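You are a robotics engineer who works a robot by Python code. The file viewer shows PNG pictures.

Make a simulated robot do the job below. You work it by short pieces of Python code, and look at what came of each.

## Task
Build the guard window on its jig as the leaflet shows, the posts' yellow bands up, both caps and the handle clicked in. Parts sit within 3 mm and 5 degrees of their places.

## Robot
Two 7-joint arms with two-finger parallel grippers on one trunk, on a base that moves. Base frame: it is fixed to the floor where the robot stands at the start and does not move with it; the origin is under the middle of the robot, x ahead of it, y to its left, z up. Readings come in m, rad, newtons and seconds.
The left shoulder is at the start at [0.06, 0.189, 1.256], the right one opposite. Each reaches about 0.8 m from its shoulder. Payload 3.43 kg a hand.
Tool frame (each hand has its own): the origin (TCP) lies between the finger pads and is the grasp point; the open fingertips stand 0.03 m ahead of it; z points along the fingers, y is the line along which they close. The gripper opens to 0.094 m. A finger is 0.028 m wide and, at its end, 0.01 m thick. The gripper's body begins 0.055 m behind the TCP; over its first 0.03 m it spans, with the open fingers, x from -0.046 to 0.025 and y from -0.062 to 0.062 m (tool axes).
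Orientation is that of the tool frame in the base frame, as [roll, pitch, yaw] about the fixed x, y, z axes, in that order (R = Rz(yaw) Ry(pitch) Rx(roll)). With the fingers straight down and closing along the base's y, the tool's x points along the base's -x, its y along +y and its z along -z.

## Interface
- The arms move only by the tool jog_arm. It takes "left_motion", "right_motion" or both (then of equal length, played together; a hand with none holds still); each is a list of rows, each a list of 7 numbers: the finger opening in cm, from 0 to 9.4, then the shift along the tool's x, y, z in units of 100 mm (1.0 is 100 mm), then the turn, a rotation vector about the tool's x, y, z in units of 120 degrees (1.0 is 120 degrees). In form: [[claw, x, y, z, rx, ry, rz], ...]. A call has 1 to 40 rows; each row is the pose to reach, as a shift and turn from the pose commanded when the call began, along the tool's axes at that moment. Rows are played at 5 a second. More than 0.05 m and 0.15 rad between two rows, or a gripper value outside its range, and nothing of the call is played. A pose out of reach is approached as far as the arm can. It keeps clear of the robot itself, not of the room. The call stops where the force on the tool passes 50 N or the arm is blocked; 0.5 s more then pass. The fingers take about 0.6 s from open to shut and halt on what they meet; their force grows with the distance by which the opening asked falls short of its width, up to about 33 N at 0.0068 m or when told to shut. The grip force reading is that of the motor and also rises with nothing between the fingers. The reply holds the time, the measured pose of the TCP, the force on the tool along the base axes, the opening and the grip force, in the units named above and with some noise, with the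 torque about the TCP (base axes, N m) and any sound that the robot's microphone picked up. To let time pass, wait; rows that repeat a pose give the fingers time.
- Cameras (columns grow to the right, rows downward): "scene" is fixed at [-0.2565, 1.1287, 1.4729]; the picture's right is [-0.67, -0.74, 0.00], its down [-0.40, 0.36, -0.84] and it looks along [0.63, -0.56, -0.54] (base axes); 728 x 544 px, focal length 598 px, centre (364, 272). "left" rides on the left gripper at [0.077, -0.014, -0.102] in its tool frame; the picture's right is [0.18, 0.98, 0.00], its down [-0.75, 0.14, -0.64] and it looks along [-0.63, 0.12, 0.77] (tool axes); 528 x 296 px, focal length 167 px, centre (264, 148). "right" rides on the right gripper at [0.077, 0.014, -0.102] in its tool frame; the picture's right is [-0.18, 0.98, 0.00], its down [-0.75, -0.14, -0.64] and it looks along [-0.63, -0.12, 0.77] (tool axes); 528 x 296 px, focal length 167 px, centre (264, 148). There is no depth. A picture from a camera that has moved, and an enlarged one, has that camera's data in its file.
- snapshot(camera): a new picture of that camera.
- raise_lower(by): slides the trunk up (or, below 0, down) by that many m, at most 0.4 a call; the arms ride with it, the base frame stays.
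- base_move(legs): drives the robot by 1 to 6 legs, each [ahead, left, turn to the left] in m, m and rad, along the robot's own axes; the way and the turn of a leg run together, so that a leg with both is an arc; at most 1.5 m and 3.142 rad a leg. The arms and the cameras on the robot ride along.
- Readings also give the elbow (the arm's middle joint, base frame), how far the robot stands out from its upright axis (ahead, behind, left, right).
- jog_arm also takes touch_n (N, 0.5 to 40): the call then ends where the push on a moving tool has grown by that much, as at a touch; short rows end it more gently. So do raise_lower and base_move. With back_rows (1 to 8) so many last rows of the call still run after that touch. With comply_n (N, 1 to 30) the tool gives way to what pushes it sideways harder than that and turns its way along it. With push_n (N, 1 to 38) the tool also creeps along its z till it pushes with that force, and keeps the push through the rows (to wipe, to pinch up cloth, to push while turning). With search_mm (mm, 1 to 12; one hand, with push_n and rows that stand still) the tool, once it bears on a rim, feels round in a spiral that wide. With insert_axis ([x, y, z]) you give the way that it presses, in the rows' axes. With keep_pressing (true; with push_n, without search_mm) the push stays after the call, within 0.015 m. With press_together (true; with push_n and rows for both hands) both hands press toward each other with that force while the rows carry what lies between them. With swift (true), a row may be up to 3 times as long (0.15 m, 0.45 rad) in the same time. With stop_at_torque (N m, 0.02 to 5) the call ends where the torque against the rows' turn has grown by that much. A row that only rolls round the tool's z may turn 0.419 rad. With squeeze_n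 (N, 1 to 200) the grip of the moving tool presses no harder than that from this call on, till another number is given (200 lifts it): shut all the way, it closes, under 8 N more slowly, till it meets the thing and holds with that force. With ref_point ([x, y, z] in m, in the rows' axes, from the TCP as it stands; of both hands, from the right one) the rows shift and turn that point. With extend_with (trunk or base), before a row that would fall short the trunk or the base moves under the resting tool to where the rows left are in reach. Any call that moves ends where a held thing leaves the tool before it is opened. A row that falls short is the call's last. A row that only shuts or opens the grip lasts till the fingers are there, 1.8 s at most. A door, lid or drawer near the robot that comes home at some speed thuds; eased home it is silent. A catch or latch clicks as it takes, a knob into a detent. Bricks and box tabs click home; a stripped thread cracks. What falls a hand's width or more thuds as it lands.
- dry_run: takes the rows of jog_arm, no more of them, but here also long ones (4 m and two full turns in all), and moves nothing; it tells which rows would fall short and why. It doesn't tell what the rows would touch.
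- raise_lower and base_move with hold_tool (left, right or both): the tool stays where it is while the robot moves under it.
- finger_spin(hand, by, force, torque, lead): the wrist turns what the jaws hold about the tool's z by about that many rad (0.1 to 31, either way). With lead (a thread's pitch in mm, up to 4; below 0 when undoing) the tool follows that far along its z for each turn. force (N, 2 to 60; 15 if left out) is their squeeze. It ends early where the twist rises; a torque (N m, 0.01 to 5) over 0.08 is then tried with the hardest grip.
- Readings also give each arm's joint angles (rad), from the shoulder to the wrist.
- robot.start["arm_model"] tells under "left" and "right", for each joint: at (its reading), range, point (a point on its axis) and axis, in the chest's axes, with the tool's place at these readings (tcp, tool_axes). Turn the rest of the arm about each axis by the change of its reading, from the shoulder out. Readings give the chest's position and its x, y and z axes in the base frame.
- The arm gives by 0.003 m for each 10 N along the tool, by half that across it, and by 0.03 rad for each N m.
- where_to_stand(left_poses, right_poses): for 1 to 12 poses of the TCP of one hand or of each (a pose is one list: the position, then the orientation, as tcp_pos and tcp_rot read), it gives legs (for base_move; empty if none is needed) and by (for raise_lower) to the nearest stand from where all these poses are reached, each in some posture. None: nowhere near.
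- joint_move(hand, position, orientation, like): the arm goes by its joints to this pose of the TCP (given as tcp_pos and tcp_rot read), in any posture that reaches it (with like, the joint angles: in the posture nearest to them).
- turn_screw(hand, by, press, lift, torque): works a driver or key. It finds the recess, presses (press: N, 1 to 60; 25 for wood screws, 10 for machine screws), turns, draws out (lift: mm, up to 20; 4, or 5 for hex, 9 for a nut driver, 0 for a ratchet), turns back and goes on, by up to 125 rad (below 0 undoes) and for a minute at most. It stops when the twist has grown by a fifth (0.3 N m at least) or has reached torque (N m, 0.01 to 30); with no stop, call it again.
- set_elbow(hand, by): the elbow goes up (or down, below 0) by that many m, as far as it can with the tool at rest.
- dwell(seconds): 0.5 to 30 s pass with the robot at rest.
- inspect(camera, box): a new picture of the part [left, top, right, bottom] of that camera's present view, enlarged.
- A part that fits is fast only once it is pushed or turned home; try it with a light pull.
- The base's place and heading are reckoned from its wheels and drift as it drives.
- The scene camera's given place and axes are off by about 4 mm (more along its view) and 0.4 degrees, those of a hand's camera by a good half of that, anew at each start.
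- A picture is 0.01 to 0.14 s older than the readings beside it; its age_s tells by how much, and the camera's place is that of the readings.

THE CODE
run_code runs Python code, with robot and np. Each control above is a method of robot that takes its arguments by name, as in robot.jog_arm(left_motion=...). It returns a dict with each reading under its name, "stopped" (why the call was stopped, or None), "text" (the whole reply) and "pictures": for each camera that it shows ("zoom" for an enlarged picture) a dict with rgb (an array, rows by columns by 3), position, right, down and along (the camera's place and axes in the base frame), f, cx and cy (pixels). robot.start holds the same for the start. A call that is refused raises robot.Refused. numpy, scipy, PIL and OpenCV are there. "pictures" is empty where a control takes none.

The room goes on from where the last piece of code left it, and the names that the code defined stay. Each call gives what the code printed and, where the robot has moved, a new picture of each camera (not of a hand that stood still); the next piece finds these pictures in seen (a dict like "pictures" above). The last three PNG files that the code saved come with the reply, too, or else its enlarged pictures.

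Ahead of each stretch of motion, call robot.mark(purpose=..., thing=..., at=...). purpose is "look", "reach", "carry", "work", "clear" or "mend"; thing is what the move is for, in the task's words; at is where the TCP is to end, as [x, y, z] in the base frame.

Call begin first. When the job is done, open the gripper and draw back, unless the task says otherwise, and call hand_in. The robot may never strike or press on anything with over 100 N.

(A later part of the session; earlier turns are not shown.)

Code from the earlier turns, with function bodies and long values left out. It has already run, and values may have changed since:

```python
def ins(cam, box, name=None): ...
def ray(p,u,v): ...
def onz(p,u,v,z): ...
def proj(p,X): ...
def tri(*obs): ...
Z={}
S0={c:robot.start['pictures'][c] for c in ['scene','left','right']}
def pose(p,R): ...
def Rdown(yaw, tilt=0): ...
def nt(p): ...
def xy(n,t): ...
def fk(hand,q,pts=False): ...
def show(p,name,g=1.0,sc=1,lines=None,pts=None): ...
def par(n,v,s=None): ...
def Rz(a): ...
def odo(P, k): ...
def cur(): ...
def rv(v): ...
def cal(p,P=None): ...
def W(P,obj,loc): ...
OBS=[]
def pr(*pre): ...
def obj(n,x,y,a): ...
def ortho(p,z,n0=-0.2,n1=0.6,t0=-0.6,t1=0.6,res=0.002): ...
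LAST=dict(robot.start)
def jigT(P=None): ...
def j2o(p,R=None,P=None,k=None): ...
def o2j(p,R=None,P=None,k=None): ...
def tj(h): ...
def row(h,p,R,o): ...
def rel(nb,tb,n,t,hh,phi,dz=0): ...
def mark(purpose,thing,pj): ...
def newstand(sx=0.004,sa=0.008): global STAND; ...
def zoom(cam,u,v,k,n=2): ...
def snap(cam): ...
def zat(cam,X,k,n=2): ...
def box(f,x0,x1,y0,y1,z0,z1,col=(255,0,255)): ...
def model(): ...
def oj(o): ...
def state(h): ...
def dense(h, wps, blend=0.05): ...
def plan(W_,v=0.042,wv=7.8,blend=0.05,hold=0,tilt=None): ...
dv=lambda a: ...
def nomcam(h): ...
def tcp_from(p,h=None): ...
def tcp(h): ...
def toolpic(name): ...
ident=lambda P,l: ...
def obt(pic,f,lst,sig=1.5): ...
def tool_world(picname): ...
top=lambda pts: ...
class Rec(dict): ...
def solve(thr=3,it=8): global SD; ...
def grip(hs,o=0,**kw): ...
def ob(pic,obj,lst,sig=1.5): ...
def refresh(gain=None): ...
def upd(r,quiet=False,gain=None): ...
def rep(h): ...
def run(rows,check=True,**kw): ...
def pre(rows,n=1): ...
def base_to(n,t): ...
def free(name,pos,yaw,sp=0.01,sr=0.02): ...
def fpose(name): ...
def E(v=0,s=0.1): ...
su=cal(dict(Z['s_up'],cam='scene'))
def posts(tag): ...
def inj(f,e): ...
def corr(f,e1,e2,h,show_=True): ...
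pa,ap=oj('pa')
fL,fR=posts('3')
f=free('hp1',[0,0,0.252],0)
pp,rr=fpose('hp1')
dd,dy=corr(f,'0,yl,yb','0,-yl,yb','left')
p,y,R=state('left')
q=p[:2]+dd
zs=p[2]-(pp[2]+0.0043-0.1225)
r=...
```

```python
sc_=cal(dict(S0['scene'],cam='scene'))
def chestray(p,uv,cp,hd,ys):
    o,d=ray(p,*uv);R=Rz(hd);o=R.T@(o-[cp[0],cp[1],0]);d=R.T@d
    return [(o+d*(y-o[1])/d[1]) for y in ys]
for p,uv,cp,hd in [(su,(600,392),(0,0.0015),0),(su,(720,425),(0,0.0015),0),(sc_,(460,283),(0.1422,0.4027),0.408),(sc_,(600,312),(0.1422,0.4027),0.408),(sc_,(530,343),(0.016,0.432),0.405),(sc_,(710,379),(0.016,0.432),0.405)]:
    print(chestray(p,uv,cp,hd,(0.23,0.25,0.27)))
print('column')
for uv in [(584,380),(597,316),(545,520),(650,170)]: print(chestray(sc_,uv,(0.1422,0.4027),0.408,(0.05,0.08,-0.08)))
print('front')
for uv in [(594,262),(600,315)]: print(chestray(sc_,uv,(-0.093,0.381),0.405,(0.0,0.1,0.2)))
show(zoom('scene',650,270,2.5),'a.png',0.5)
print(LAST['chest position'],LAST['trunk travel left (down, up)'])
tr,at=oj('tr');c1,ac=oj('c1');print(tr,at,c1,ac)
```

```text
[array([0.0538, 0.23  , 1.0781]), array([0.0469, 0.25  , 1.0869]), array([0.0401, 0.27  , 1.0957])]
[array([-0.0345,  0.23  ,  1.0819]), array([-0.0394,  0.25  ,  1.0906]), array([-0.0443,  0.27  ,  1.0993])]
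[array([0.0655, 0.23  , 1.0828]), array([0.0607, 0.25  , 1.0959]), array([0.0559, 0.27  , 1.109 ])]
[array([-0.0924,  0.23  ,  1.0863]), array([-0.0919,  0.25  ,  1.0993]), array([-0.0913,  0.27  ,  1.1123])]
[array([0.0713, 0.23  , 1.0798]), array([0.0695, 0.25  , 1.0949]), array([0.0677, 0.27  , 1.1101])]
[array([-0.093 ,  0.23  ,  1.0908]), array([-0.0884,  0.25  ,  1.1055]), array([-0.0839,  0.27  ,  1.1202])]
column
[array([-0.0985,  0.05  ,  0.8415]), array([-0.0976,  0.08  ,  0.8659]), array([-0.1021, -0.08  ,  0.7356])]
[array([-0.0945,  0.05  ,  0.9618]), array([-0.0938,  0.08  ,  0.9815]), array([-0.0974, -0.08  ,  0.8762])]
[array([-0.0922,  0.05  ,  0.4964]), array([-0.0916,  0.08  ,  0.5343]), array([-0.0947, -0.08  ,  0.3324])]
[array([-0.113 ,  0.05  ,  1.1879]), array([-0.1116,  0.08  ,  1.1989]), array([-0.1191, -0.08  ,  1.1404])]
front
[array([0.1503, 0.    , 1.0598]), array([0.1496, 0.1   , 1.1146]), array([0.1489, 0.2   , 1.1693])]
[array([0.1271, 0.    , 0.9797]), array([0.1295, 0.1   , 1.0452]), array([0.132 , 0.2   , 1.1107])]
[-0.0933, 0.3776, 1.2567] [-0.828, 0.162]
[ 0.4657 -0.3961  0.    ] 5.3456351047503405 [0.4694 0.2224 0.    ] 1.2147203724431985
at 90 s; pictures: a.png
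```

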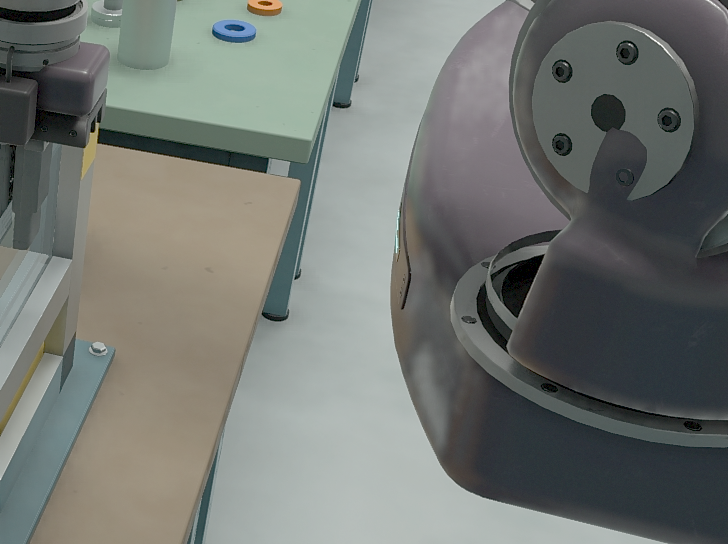

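```python
def full(name): p=dict(Z[name]);p.update(f=167.3,cx=264,cy=148);return cal(p)
A,a=jigT()
w2j=lambda X:A.T@(X-a)
print('wall foot',w2j(onz(full('r2a'),228,10,0)),w2j(onz(full('r3a'),225,10,0)),w2j(onz(full('l1a'),285,120,0)))
for uv in [(424,255),(440,240),(470,222),(500,207),(527,196)]:
    o,d=ray(full('l6a'),*uv);o=w2j(o);d=A.T@d
    print(uv,[o+d*(n_-o[0])/d[0] for n_ in(-0.24,-0.27)])
show(snap('left'),'a.png',0.5,sc=2)
```

```text
wall foot [ 0.5269 -0.5508 -0.7797] [ 0.5267 -0.5599 -0.7797] [ 0.5325  0.8328 -0.7797]
(424, 255) [array([-0.24  ,  0.2483,  0.2989]), array([-0.27  ,  0.2729,  0.2898])]
(440, 240) [array([-0.24  ,  0.2172,  0.2921]), array([-0.27  ,  0.2382,  0.2822])]
(470, 222) [array([-0.24  ,  0.1763,  0.2892]), array([-0.27  ,  0.1924,  0.2789])]
(500, 207) [array([-0.24  ,  0.1459,  0.2889]), array([-0.27  ,  0.1584,  0.2786])]
(527, 196) [array([-0.24  ,  0.1252,  0.2902]), array([-0.27  ,  0.1351,  0.2801])]
at 90 s; pictures: a.png
```

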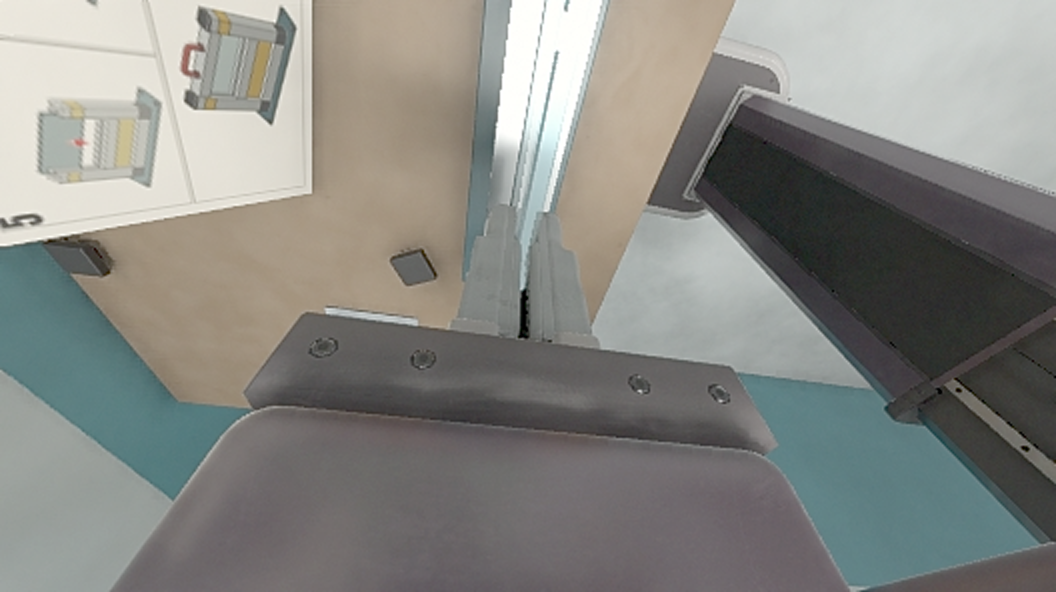

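```python
rs=[]
for nm,uv in [('s_post2',(0,338)),('s_post2',(476,0)),('l1b',(485,292)),('l1b',(765,317)),('r1c',(230,583)),('r1c',(908,501)),('l2a',(540,576)),('l2a',(1050,244))]:
    o,d=ray(cal(Z[nm]),*uv);o=w2j(o)[[0,2]];d=(A.T@d)[[0,2]];d/=np.linalg.norm(d);nrm=np.array([-d[1],d[0]]);rs.append((nrm,nrm@o))
x,*_=np.linalg.lstsq(np.array([r_[0] for r_ in rs]),np.array([r_[1] for r_ in rs]),rcond=None);print(x,[round(r_[0]@x-r_[1],4) for r_ in rs])
for nm,uv in [('lT_t',(27,324)),('lT_t',(1002,447)),('rT_t',(40,461)),('rT_t',(1040,335))]:
    o,d=ray(cal(Z[nm]),*uv);print(o+d*(0.0243-o[0])/d[0])
# reach check for the planned stand, as seen from the present one
b0=o2j([*LAST['robot x, y, heading'][:2],0])[:2];sh=np.array([-0.10,-0.08])-b0;print(b0,sh)
for h,ps in [('right',[(0.392,-0.417,0.33,95),(0.45,-0.40,0.26,95),(0.466,-0.396,0.12,95),(0.466,-0.396,0.037,95)]),('left',[(0.469,0.222,0.15,1),(0.469,0.222,0.043,1)])]:
    print(robot.dry_run(**{h+'_motion':[row(h,*j2o([p_[0]-sh[0],p_[1]-sh[1],p_[2]],Rdown(p_[3])),6) for p_ in ps]})['text'])
```

```text
[0.5262 0.1006] [np.float64(-0.0006), np.float64(0.0008), np.float64(0.0001), np.float64(-0.0002), np.float64(0.0003), np.float64(-0.0004), np.float64(-0.0003), np.float64(0.0003)]
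[ 0.0243 -0.0463 -0.0554]
[ 0.0243  0.0461 -0.0553]
[ 0.0243 -0.0462 -0.0554]
[ 0.0243  0.0467 -0.0556]
[-0.3826  0.079 ] [ 0.2826 -0.159 ]
every row is in reach
every row is in reach
at 90 s; pictures: scene
```

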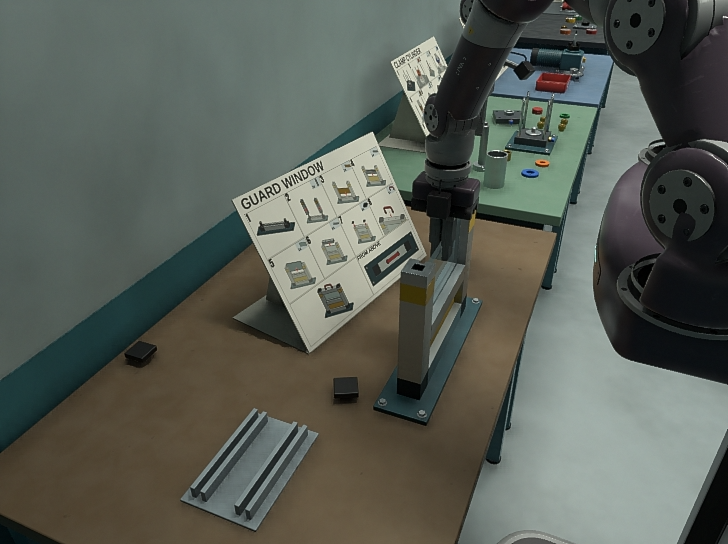

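```python
mark('clear','clear pane',[0.02,0.02,0.30])
r=grip(['left'],3)
mark('reach','top rail and cap',[*tr[:2],0.037])
r=run(plan({'left':[(0,0,0.30,88,3.5),(0.08,0.20,0.295,45,5),(0.147,0.381,0.16,ac,6)],'right':[(0.11,-0.25,0.33,90+at,6)]},blend={'left':[0.025,0.08],'right':0.05}))
assert not r['stopped']
Z['s13']=zoom('scene',445,250,6);show(Z['s13'],'a.png',0.7)
r=base_to(-0.10,-0.08)
Z['l13']=zoom('left',262,110,3.5);show(cal(Z['l13']),'b.png',0.6,lines=model())
Z['r13']=zoom('right',215,55,3);show(Z['r13'],'c.png',0.7)
```

```text
rows 1 t 90.8 stopped None ['left_mean force: [0.03, 0.08, 0.01]', 'right_mean force: [-0.19, 0.16, 0.38]']
left est [-0.0006 -0.002   0.227 ] 90.23 [0.0009 0.0004] | meas [-0.0007 -0.0017  0.2272] 90.27 [0.0006 0.0011] | F [ 0.1 -0.3  0.1] M [-0.01 -0.01 -0.01] w 0.0304 grip 0.0
rows 15 t 94.9 stopped None []
left est [0.1475 0.3809 0.1598] 1.15 [ 0.0006 -0.0004] | meas [0.1485 0.3808 0.1592] 1.00 [ 0.0021 -0.0012] | F [0.8 0.3 0.3] M [-0.02 -0.   -0.02] w 0.0585 grip 0.0
right est [ 0.1099 -0.25    0.3299] 95.24 [-0.0012  0.0005] | meas [ 0.1097 -0.2501  0.3296] 95.00 [-0.0042  0.0016] | F [-0.2 -0.7  0.4] M [-0.01  0.01 -0.02] w 0.0591 grip 0.2
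base None [-0.1005 -0.0816] [0.225, 0.3501, 0.407] [0.2303, 0.3541, 1.2551]
left est [0.4333 0.2229 0.1589] 0.96 [ 0.0007 -0.0013] | meas [0.4333 0.2229 0.1589] 0.96 [ 0.0007 -0.0013] | F [0.7 0.3 0. ] M [ 0.04  0.01 -0.01] w 0.0585 grip 0.0
right est [ 0.3943 -0.4084  0.3282] 94.97 [-0.0052  0.0007] | meas [ 0.3943 -0.4084  0.3282] 94.97 [-0.0052  0.0007] | F [0.1 0.2 0.4] M [ 0.01 -0.04  0.04] w 0.0591 grip 0.1
at 98 s; pictures: scene, right, left, a.png, b.png, c.png
```

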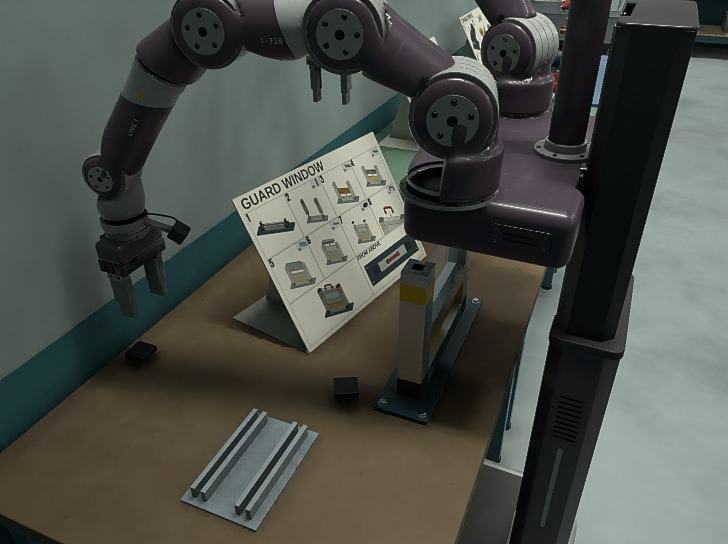

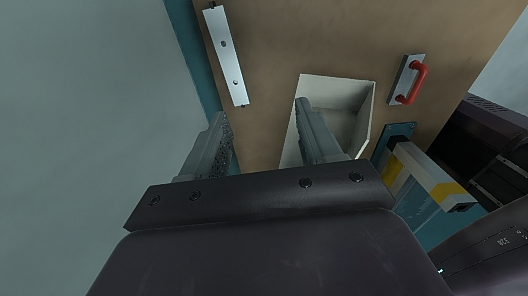

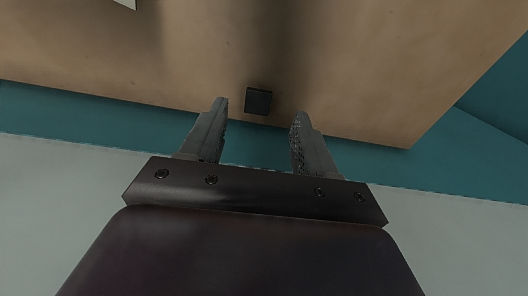

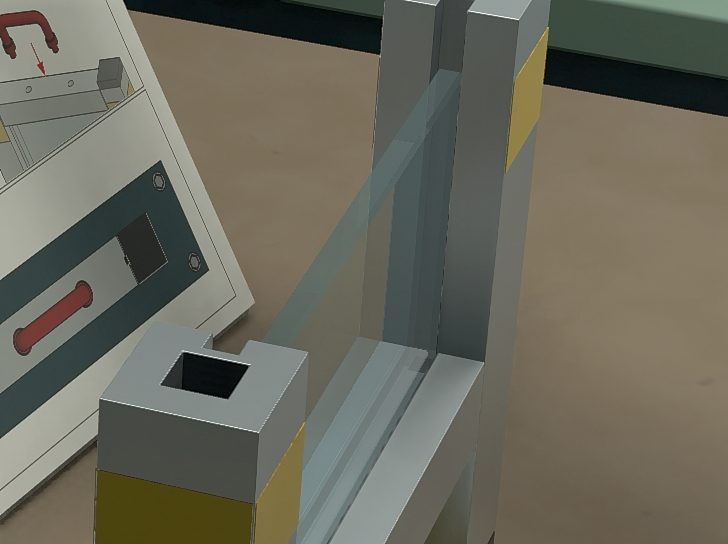

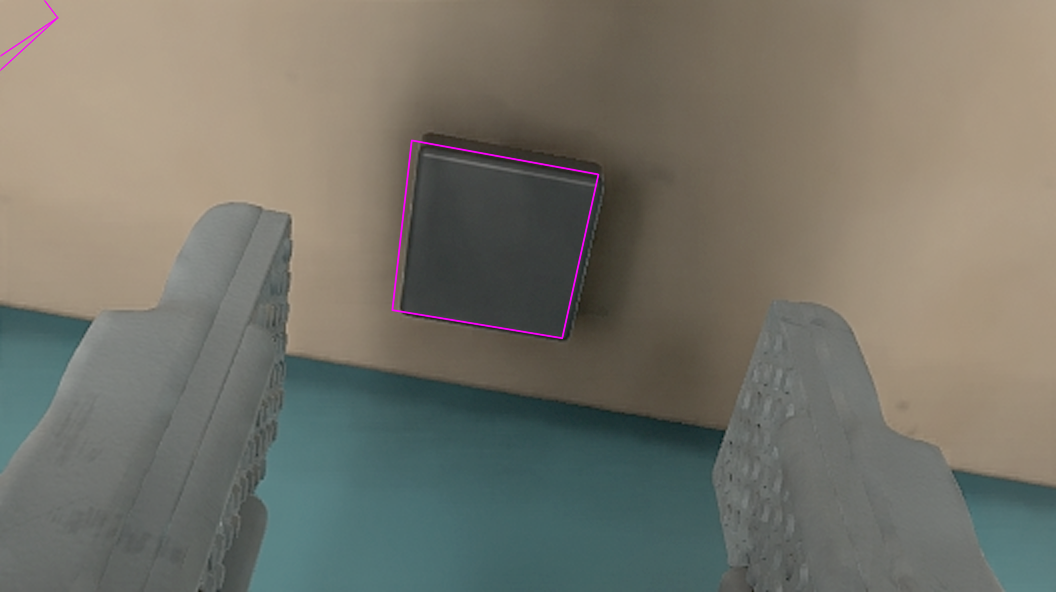

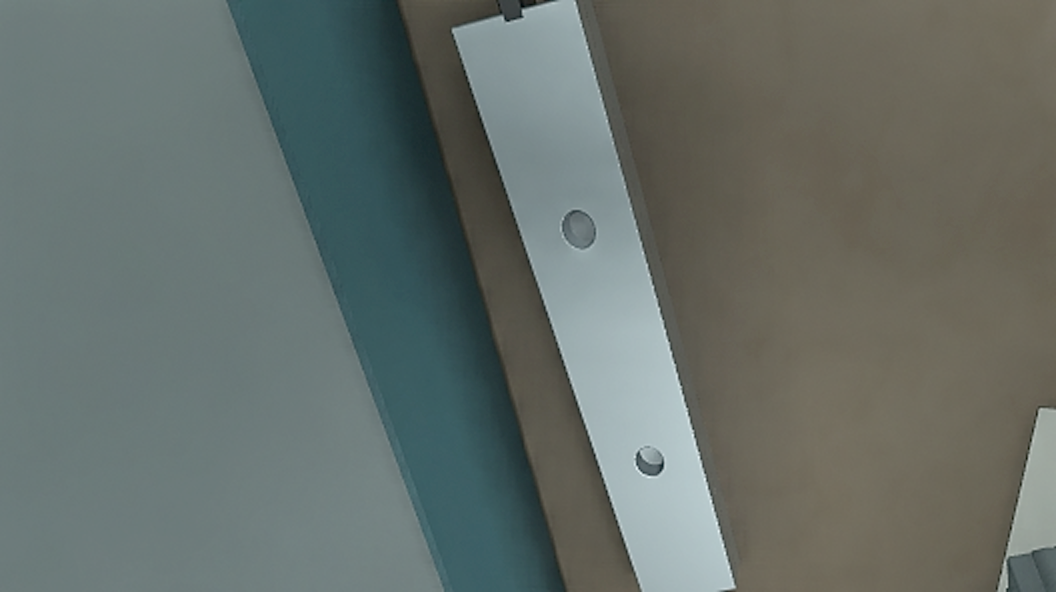

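```python
ob('l13','c1',[('-cw,-cw,ch',419,146),('-cw,cw,ch',605,179),('cw,cw,ch',567,342),('cw,-cw,ch',399,314)],2)
ob('r13','tr',[('w,-rl,th_',452,29),('-w,rl,th_',736,588),('0,-ho,th_',579,229),('0,ho,th_',650,461),(f'w,{E(.09)},th_',641,592),(f'-w,{E(-.095)},th_',576,0)])
solve();pr('st5','th_','ho','ch');tr,at=oj('tr');c1,ac=oj('c1');print(tr,at,c1,ac);rep('left');rep('right')
r=run(plan({'left':[(c1[0]-0.001,c1[1],0.09,ac,6),(c1[0]-0.001,c1[1],0.0425,ac,5.6)],
  'right':[(tr[0]-0.012,tr[1],0.24,90+at,6),(tr[0]-0.001,tr[1],0.10,90+at,5.8),(tr[0]-0.0005,tr[1],0.0375,90+at,5.6)]},v=0.03,blend=0.03))
print(LAST['chest position'],LAST['left_joint angles'],LAST['right_joint angles'])
Z['s14']=zoom('scene',140,345,10);show(Z['s14'],'a.png',0.5)
Z['l14']=zoom('left',262,115,3.5);show(Z['l14'],'b.png',0.6)
```

```text
rms 0.5246909499149954 step 1.494223245635095e-06
ch=0.0206±0.0003; th_=0.0286±0.0006; ho=0.0400±0.0002; st5_x=-0.0001±0.0010; st5_y=0.0015±0.0012; st5_a=-0.0005±0.0021
[ 0.4657 -0.3963  0.    ] 5.391798594516201 [0.4694 0.2225 0.    ] 1.152151413870106
left est [0.4328 0.2221 0.1589] 0.85 [ 0.0007 -0.0013] | meas [0.4328 0.2221 0.1589] 0.85 [ 0.0007 -0.0013] | F [0.7 0.2 0. ] M [ 0.04  0.01 -0.01] w 0.0585 grip 0.0
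right est [ 0.3925 -0.4091  0.3282] 94.86 [-0.0052  0.0007] | meas [ 0.3925 -0.4091  0.3282] 94.86 [-0.0052  0.0007] | F [0.1 0.2 0.4] M [ 0.01 -0.04  0.04] w 0.0591 grip 0.1
rows 13 t 100.6 stopped None []
left est [0.468  0.2226 0.0424] 1.18 [0.001  0.0006] | meas [0.4668 0.2228 0.0423] 1.26 [0.0034 0.002 ] | F [1.5 0.9 1. ] M [-0.04  0.02  0.  ] w 0.0557 grip 0.1
right est [ 0.4648 -0.3962  0.0378] 95.38 [0.0002 0.    ] | meas [ 0.4637 -0.3959  0.0385] 95.36 [0.0007 0.    ] | F [-0.   0.1  0.1] M [0.03 0.05 0.01] w 0.0561 grip 0.1
[0.2298, 0.3543, 1.2552] [0.244, 1.489, 0.225, 0.716, 0.0, 0.707, -0.206] [0.227, 1.557, 0.154, 0.689, 0.0, 0.737, -1.911]
at 101 s; pictures: scene, right, left, a.png, b.png
```

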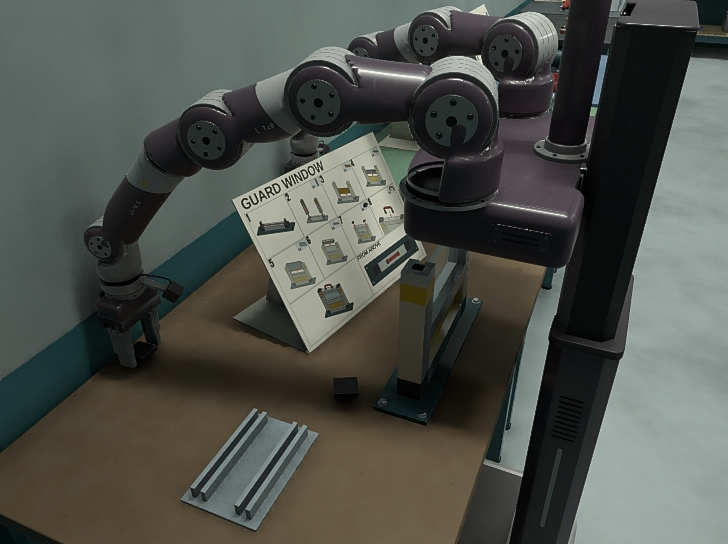

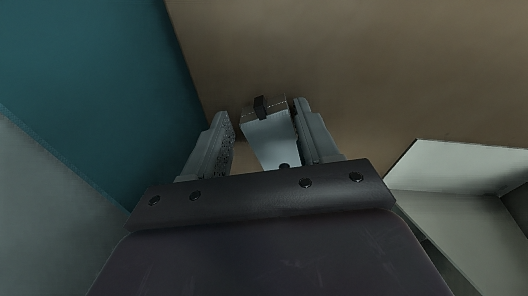

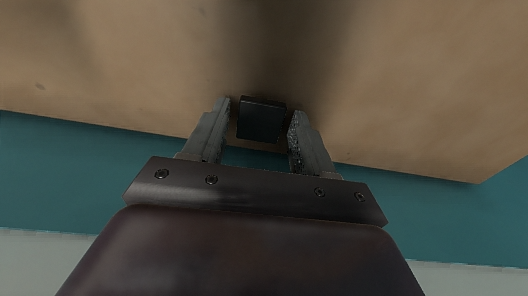

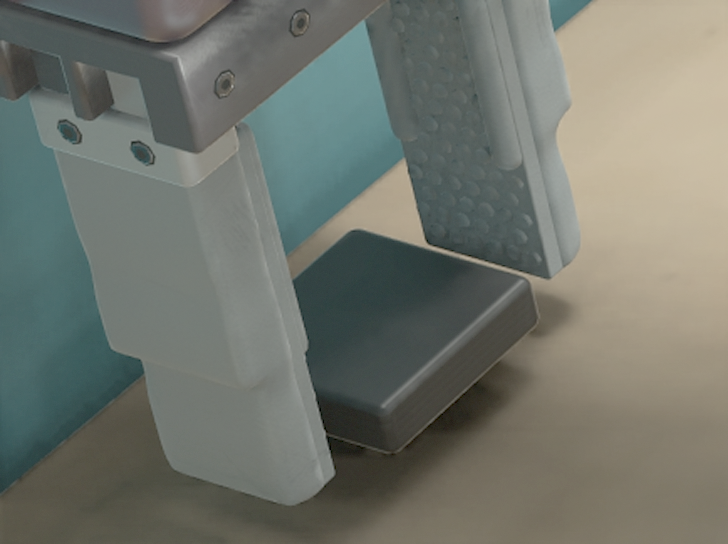

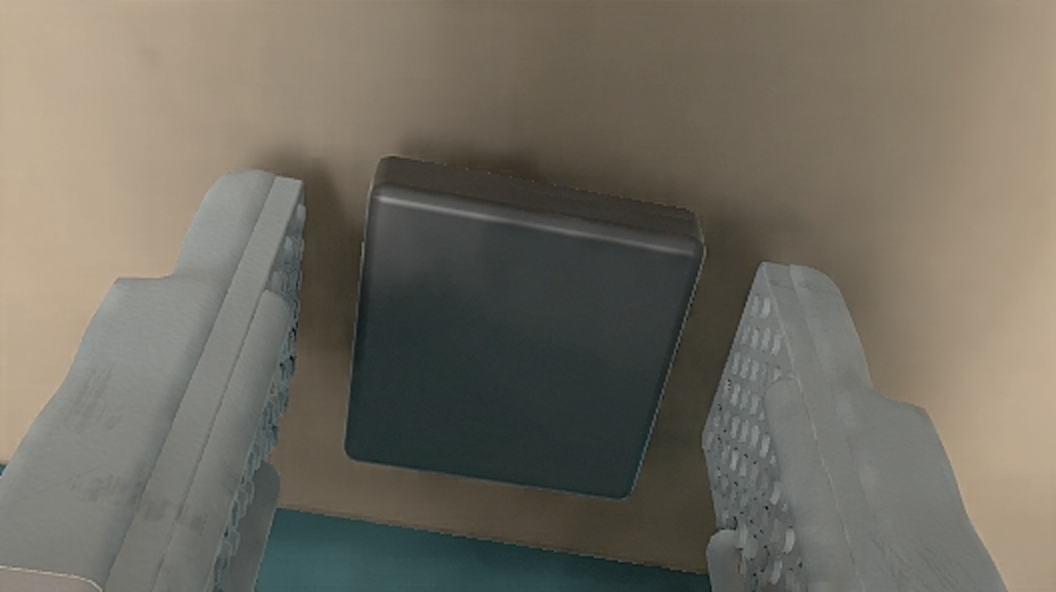

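```python
P=cur();Ltr=box(lambda l:W(P,'tr',l),-P['w'],P['w'],-P['rl'],P['rl'],0,P['th_'])
p=snap('right');show(cal(p),'a.png',0.6,sc=2,lines=Ltr);print(w2j(p['position']),p['age_s'])
Z['r14']=zoom('right',268,125,3);show(Z['r14'],'b.png',0.6)
show(cal(Z['r13']),'c.png',0.6,lines=Ltr)
```

```text
[ 0.4564 -0.4748  0.1405] 0.078
at 101 s; pictures: a.png, b.png, c.png
```

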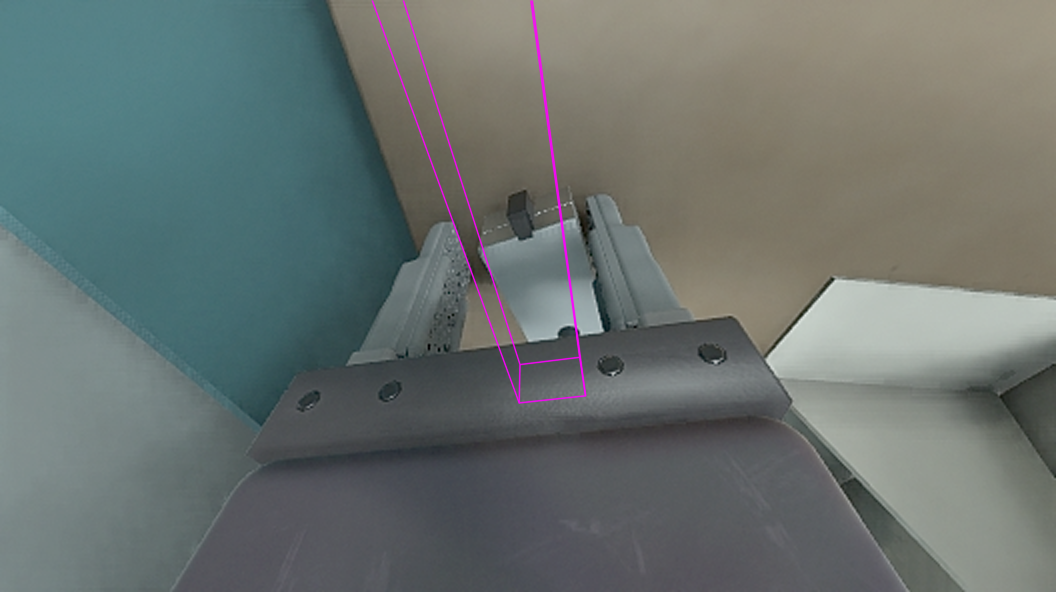

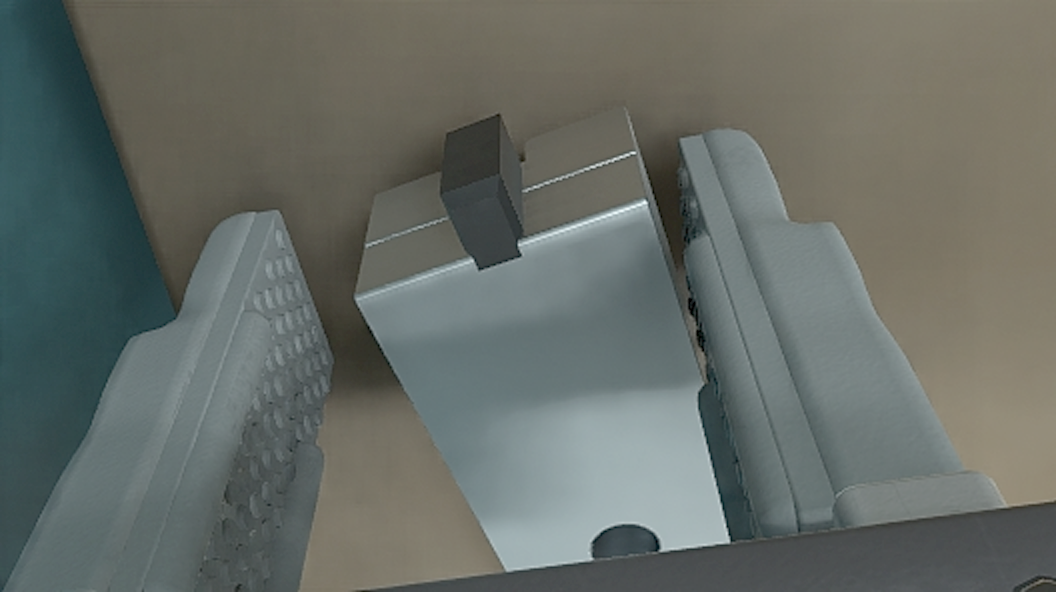

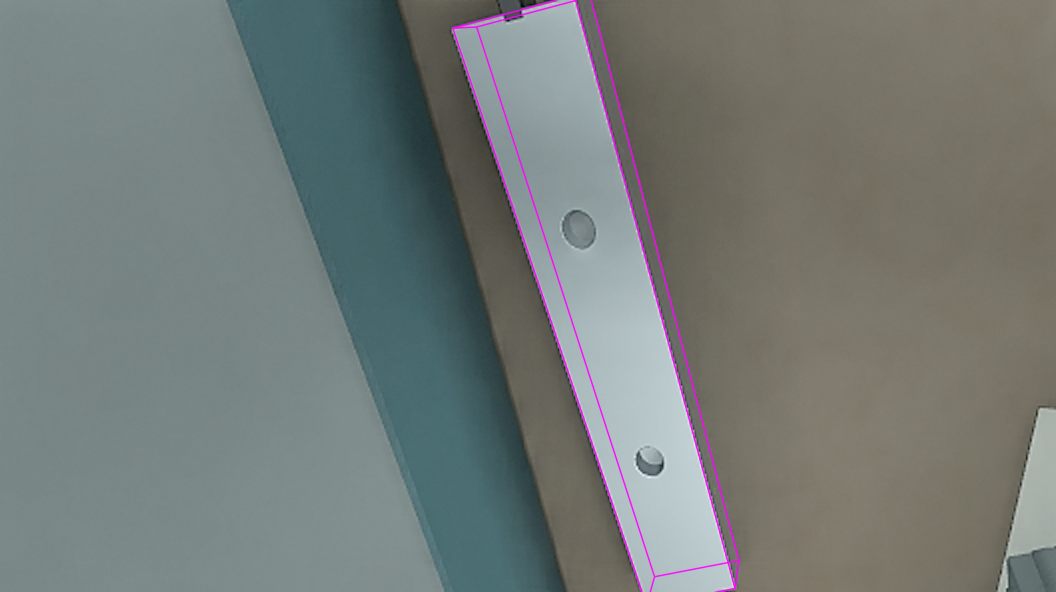

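```python
obj('tr2',*(xy(0.445,-0.32)),24+14)
ob('r14','tr2',[('w,-rl,th_',355,299),('-w,-rl,th_',647,200),('w,-rl,0',374,194),('-w,-rl,0',626,105),(f'w,{E(-.04)},th_',507,572),(f'-w,{E(-.04)},th_',730,543),('0,-ho,th_',626,545)],2)
solve();pr('tr2','th_');tr,at=oj('tr2');print(tr,at)
P=cur();Ltr=box(lambda l:W(P,'tr2',l),-P['w'],P['w'],-P['rl'],P['rl'],0,P['th_'])
show(cal(zoom('right',268,125,3)),'a.png',0.6,lines=Ltr)
p,y,R=state('right');print(p,y,Rz(-np.radians(at))@(p-tr))
```

```text
big r14 -w,e30,th_ 730 543 [21.3401 -1.2613]
rms 0.638586791258287 step 5.48413387769419e-05
th_=0.0288±0.0004; tr2_x=0.8107±0.0012; tr2_y=0.3610±0.0016; tr2_a=0.6892±0.0051
[ 0.4359 -0.3144  0.    ] 15.120376664245569
[ 0.4648 -0.3962  0.0379] 95.37965578387862 [ 0.0065 -0.0865  0.0379]
at 101 s; pictures: a.png
```

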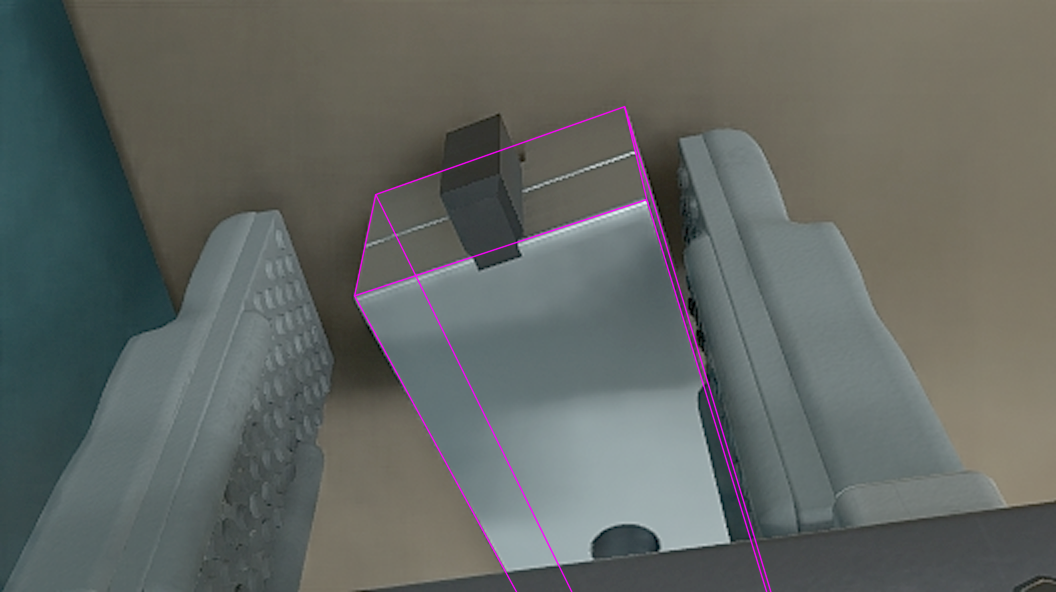

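```python
OBS[:]=[o for o in OBS if not(o[0]=='r14' and o[3]==730)]
ob('l14','c1',[('-cw,-cw,ch',369,186),('-cw,cw,ch',708,241),('cw,cw,ch',629,501),('cw,-cw,ch',343,459)],2.5)
obt('s14',tool_world('l14'),[('sx,sy1,sz',224,84),('sx,sy2,sz',300,23),('fx,-0.0285,fz',548,279),('-fx,-0.0285,fz',428,244),('fx,0.0285,fz',335,473)],2.5)
solve();tr,at=oj('tr2');print(tr,at)
print('left tcp by pictures',inj(tool_world('l14'),'0,0,0'),inj(tool_world('l14'),'0,0,fz'),oj('c1'));pr('ch','fz')
mark('mend','top rail',[*tr[:2],0.075])
r=run(plan({'right':[(0.459,-0.39,0.075,98,6.2),(tr[0],tr[1],0.075,90+at,6.2)]},v=0.025,blend=0.02))
P=cur();Ltr=box(lambda l:W(P,'tr2',l),-P['w'],P['w'],-P['rl'],P['rl'],0,P['th_'])
Z['r15']=zoom('right',262,90,1.7);show(cal(Z['r15']),'a.png',0.7,lines=Ltr);show(Z['r15'],'b.png',0.7)
```

```text
rms 0.5316073098660642 step 6.594728887956235e-06
[ 0.4355 -0.314   0.    ] 15.448455322266879
left tcp by pictures [0.4688 0.2226 0.0427] [0.4689 0.2227 0.0126] (array([0.4697, 0.2223, 0.    ]), np.float64(1.2303778611067193))
ch=0.0206±0.0003; fz=0.0302±0.0006
rows 7 t 102.4 stopped None []
right est [ 0.4353 -0.3133  0.075 ] 105.42 [ 0.0005 -0.0005] | meas [ 0.435  -0.3118  0.075 ] 105.37 [ 0.0018 -0.0018] | F [ 0.4 -0.4 -0.1] M [-0.01 -0.04  0.  ] w 0.0616 grip 0.1
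at 102 s; pictures: scene, right, a.png, b.png
```

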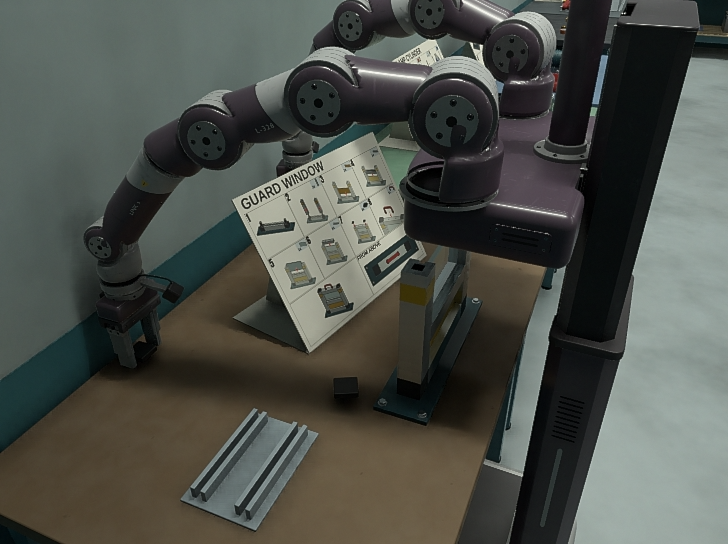

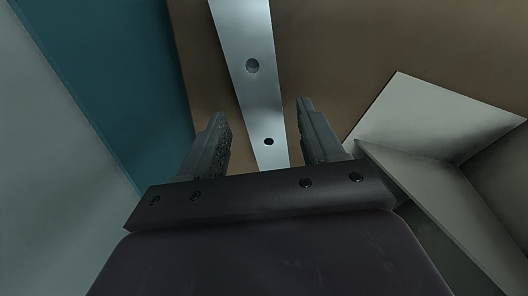

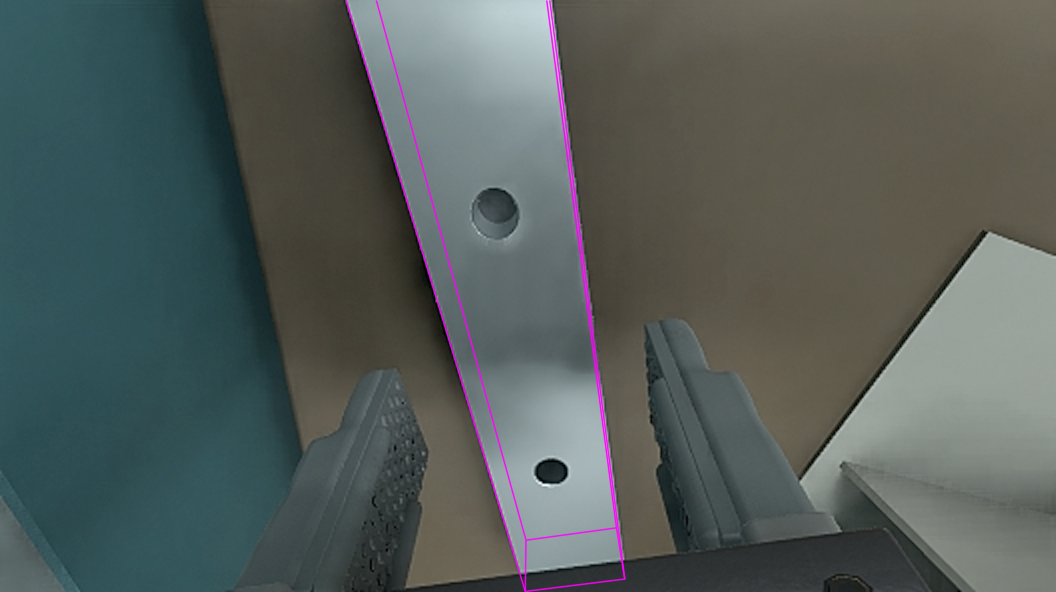

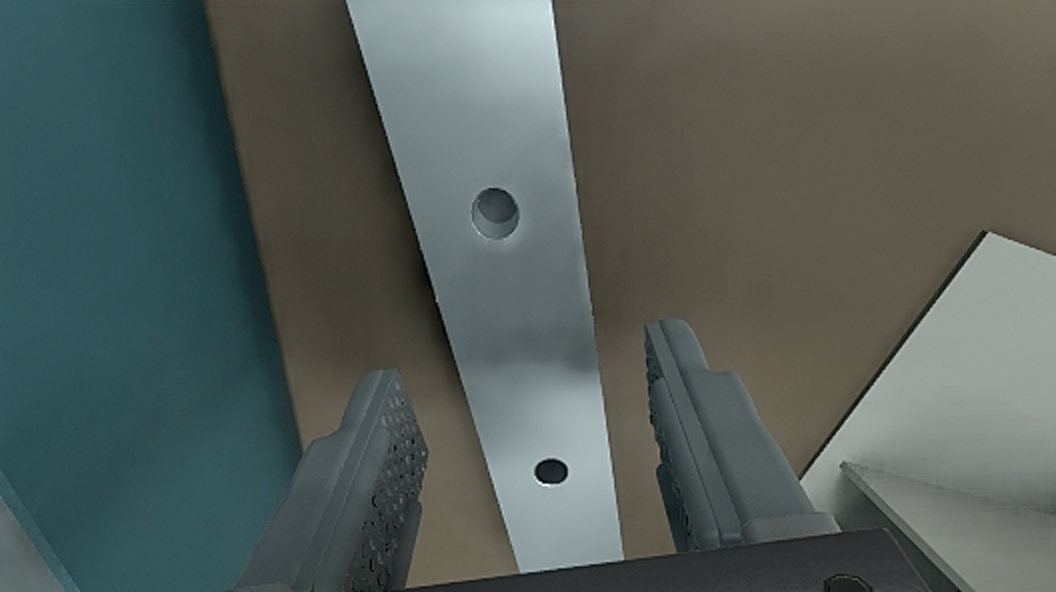

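```python
ob('r15','tr2',[('0,-ho,th_',495,213),('0,ho,th_',551,472),(f'w,{E(-.08)},th_',346,0),(f'-w,{E(-.08)},th_',552,0),(f'w,{E(.08)},th_',520,573),(f'-w,{E(.08)},th_',624,560)])
solve();tr,at=oj('tr2');print(tr,at)
mark('reach','top rail and cap',[*tr[:2],0.037])
r=run(plan({'right':[(tr[0],tr[1],0.037,90+at,5.6)]},v=0.025))
assert not r['stopped']
r=grip(['left','right'])
Z['r16']=zoom('right',262,90,1.7);show(Z['r16'],'a.png',0.7)
Z['l16']=zoom('left',262,115,3.5);show(Z['l16'],'b.png',0.6)
```

```text
rms 0.5291165426233739 step 5.920873365649984e-06
[ 0.4352 -0.3137  0.    ] 15.496453099516682
rows 4 t 103.7 stopped None []
right est [ 0.4355 -0.3137  0.0372] 105.46 [-0.0012 -0.0004] | meas [ 0.4363 -0.3138  0.0377] 105.38 [-0.0039 -0.0014] | F [-0.1  0.2  0.2] M [-0.01 -0.03  0.  ] w 0.0558 grip 0.1
rows 1 t 104.5 stopped None ['left_mean force: [0.18, 0.07, 0.36]', 'right_mean force: [-0.1, -0.07, 0.56]']
left est [0.4685 0.223  0.0424] 1.14 [0.0027 0.0007] | meas [0.4684 0.2223 0.0421] 1.17 [0.0028 0.0005] | F [-0.1 -0.  -0.1] M [ 0.01 -0.    0.02] w 0.039 grip 33.6
right est [ 0.4356 -0.3139  0.0372] 105.44 [-0.0006 -0.    ] | meas [ 0.436  -0.3142  0.0372] 105.39 [0.0007 0.001 ] | F [ 0.4 -0.2  0. ] M [ 0.    0.01 -0.02] w 0.04 grip 33.2
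at 105 s; pictures: scene, right, left, a.png, b.png
```

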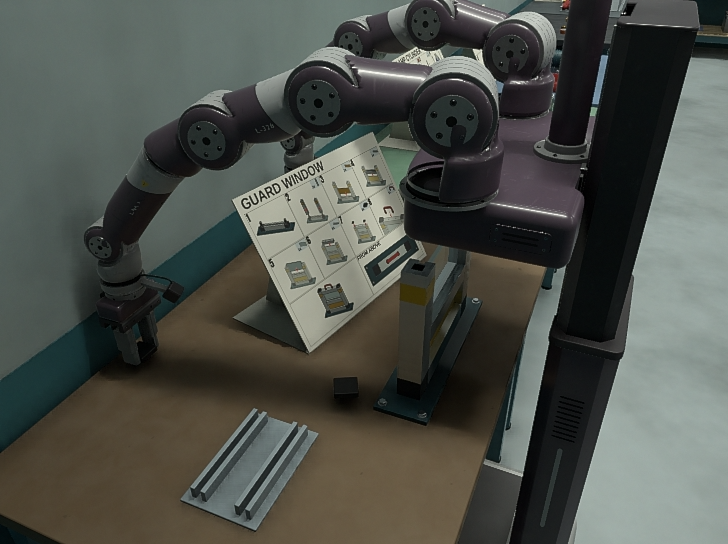

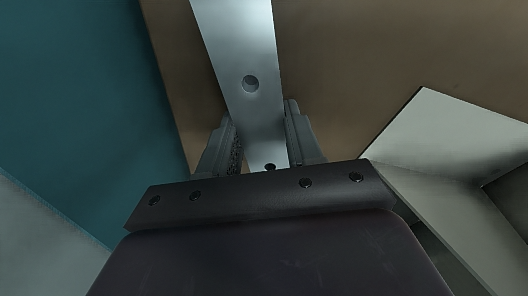

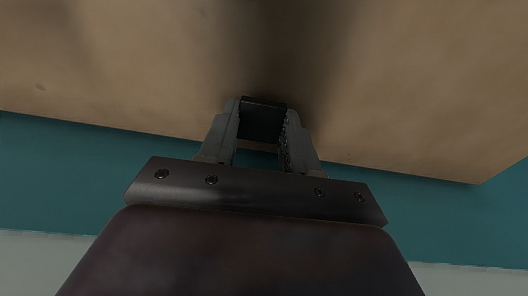

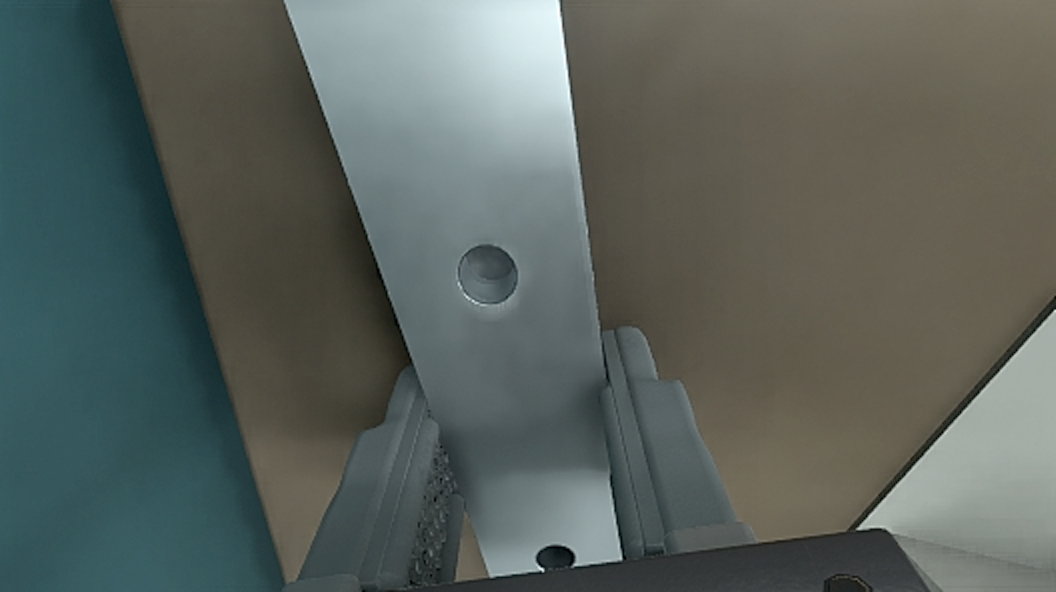

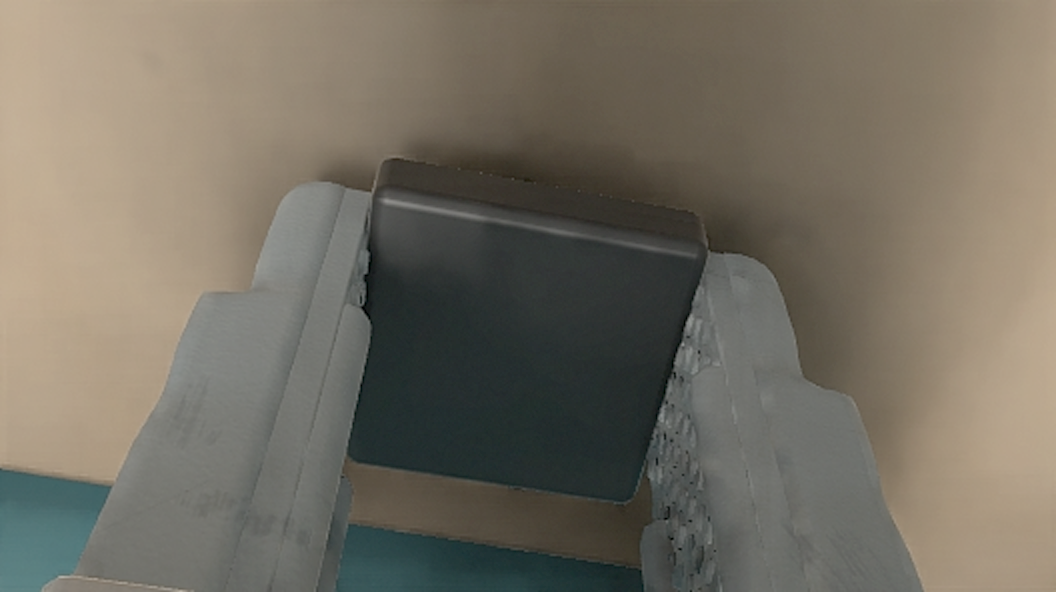

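```python
mark('carry','top rail',[0,0,0.291])
r=run(plan({'left':[(0.466,0.223,0.10,1,0),(0.33,0.265,0.33,0,0)],'right':[(0.4356,-0.314,0.12,103,0),(0.41,-0.30,0.34,90,0)]},blend=0.04))
assert not r['stopped'] and LAST['right_width']>0.035 and LAST['left_width']>0.035
r=base_to(-0.40,-0.08)
assert not r['stopped']
r=run(plan({'right':[(0.02,-0.05,0.325,90,0),(0,0,0.291,90,0)]},blend=0.04))
print(LAST['left_joint angles'],LAST['right_joint angles'])
Z['s17']=zoom('scene',440,228,6);show(Z['s17'],'a.png',0.7)
Z['l17']=zoom('left',85,45,3.2);show(Z['l17'],'b.png',0.7)
Z['r17']=zoom('right',262,90,1.7);show(Z['r17'],'c.png',0.7)
```

```text
rows 11 t 107.2 stopped None []
left est [0.3299 0.2653 0.33  ] 0.07 [-0.0008 -0.    ] | meas [0.3297 0.2659 0.3299] 0.23 [-0.0028 -0.0001] | F [-0.1 -0.3 -0.2] M [-0.02 -0.   -0.02] w 0.039 grip 32.5
right est [ 0.4097 -0.3     0.3398] 90.08 [0.0007 0.0001] | meas [ 0.409  -0.2999  0.3393] 90.26 [0.0024 0.0005] | F [-0.4 -0.1 -3.1] M [-0.04  0.02 -0.02] w 0.04 grip 32.7
base None [-0.3971 -0.0796] [-0.0446, 0.2276, 0.41] [-0.042, 0.2288, 1.2562]
left est [0.0318 0.2672 0.3298] 0.46 [-0.0017  0.0009] | meas [0.0318 0.2672 0.3298] 0.46 [-0.0017  0.0009] | F [-0.6 -0.1 -0.4] M [ 0.02 -0.01  0.01] w 0.039 grip 33.3
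right est [ 0.1136 -0.2989  0.3401] 90.50 [0.0014 0.0019] | meas [ 0.1136 -0.2989  0.3401] 90.50 [0.0014 0.0019] | F [ 0.  -0.2 -2.7] M [0.   0.   0.01] w 0.04 grip 33.2
rows 11 t 112.5 stopped None []
right est [-0.0003 -0.0004  0.2904] 89.95 [0.0003 0.0008] | meas [-0.0011 -0.0014  0.2891] 89.85 [0.0011 0.0026] | F [ 0.  -0.1 -1.7] M [0.02 0.01 0.  ] w 0.04 grip 33.6
[0.424, 0.339, 0.445, 1.625, -0.002, 0.733, -0.401] [-0.688, 0.524, 0.408, 1.513, 0.0, 0.693, -0.897]
at 112 s; pictures: scene, right, left, a.png, b.png, c.png
```

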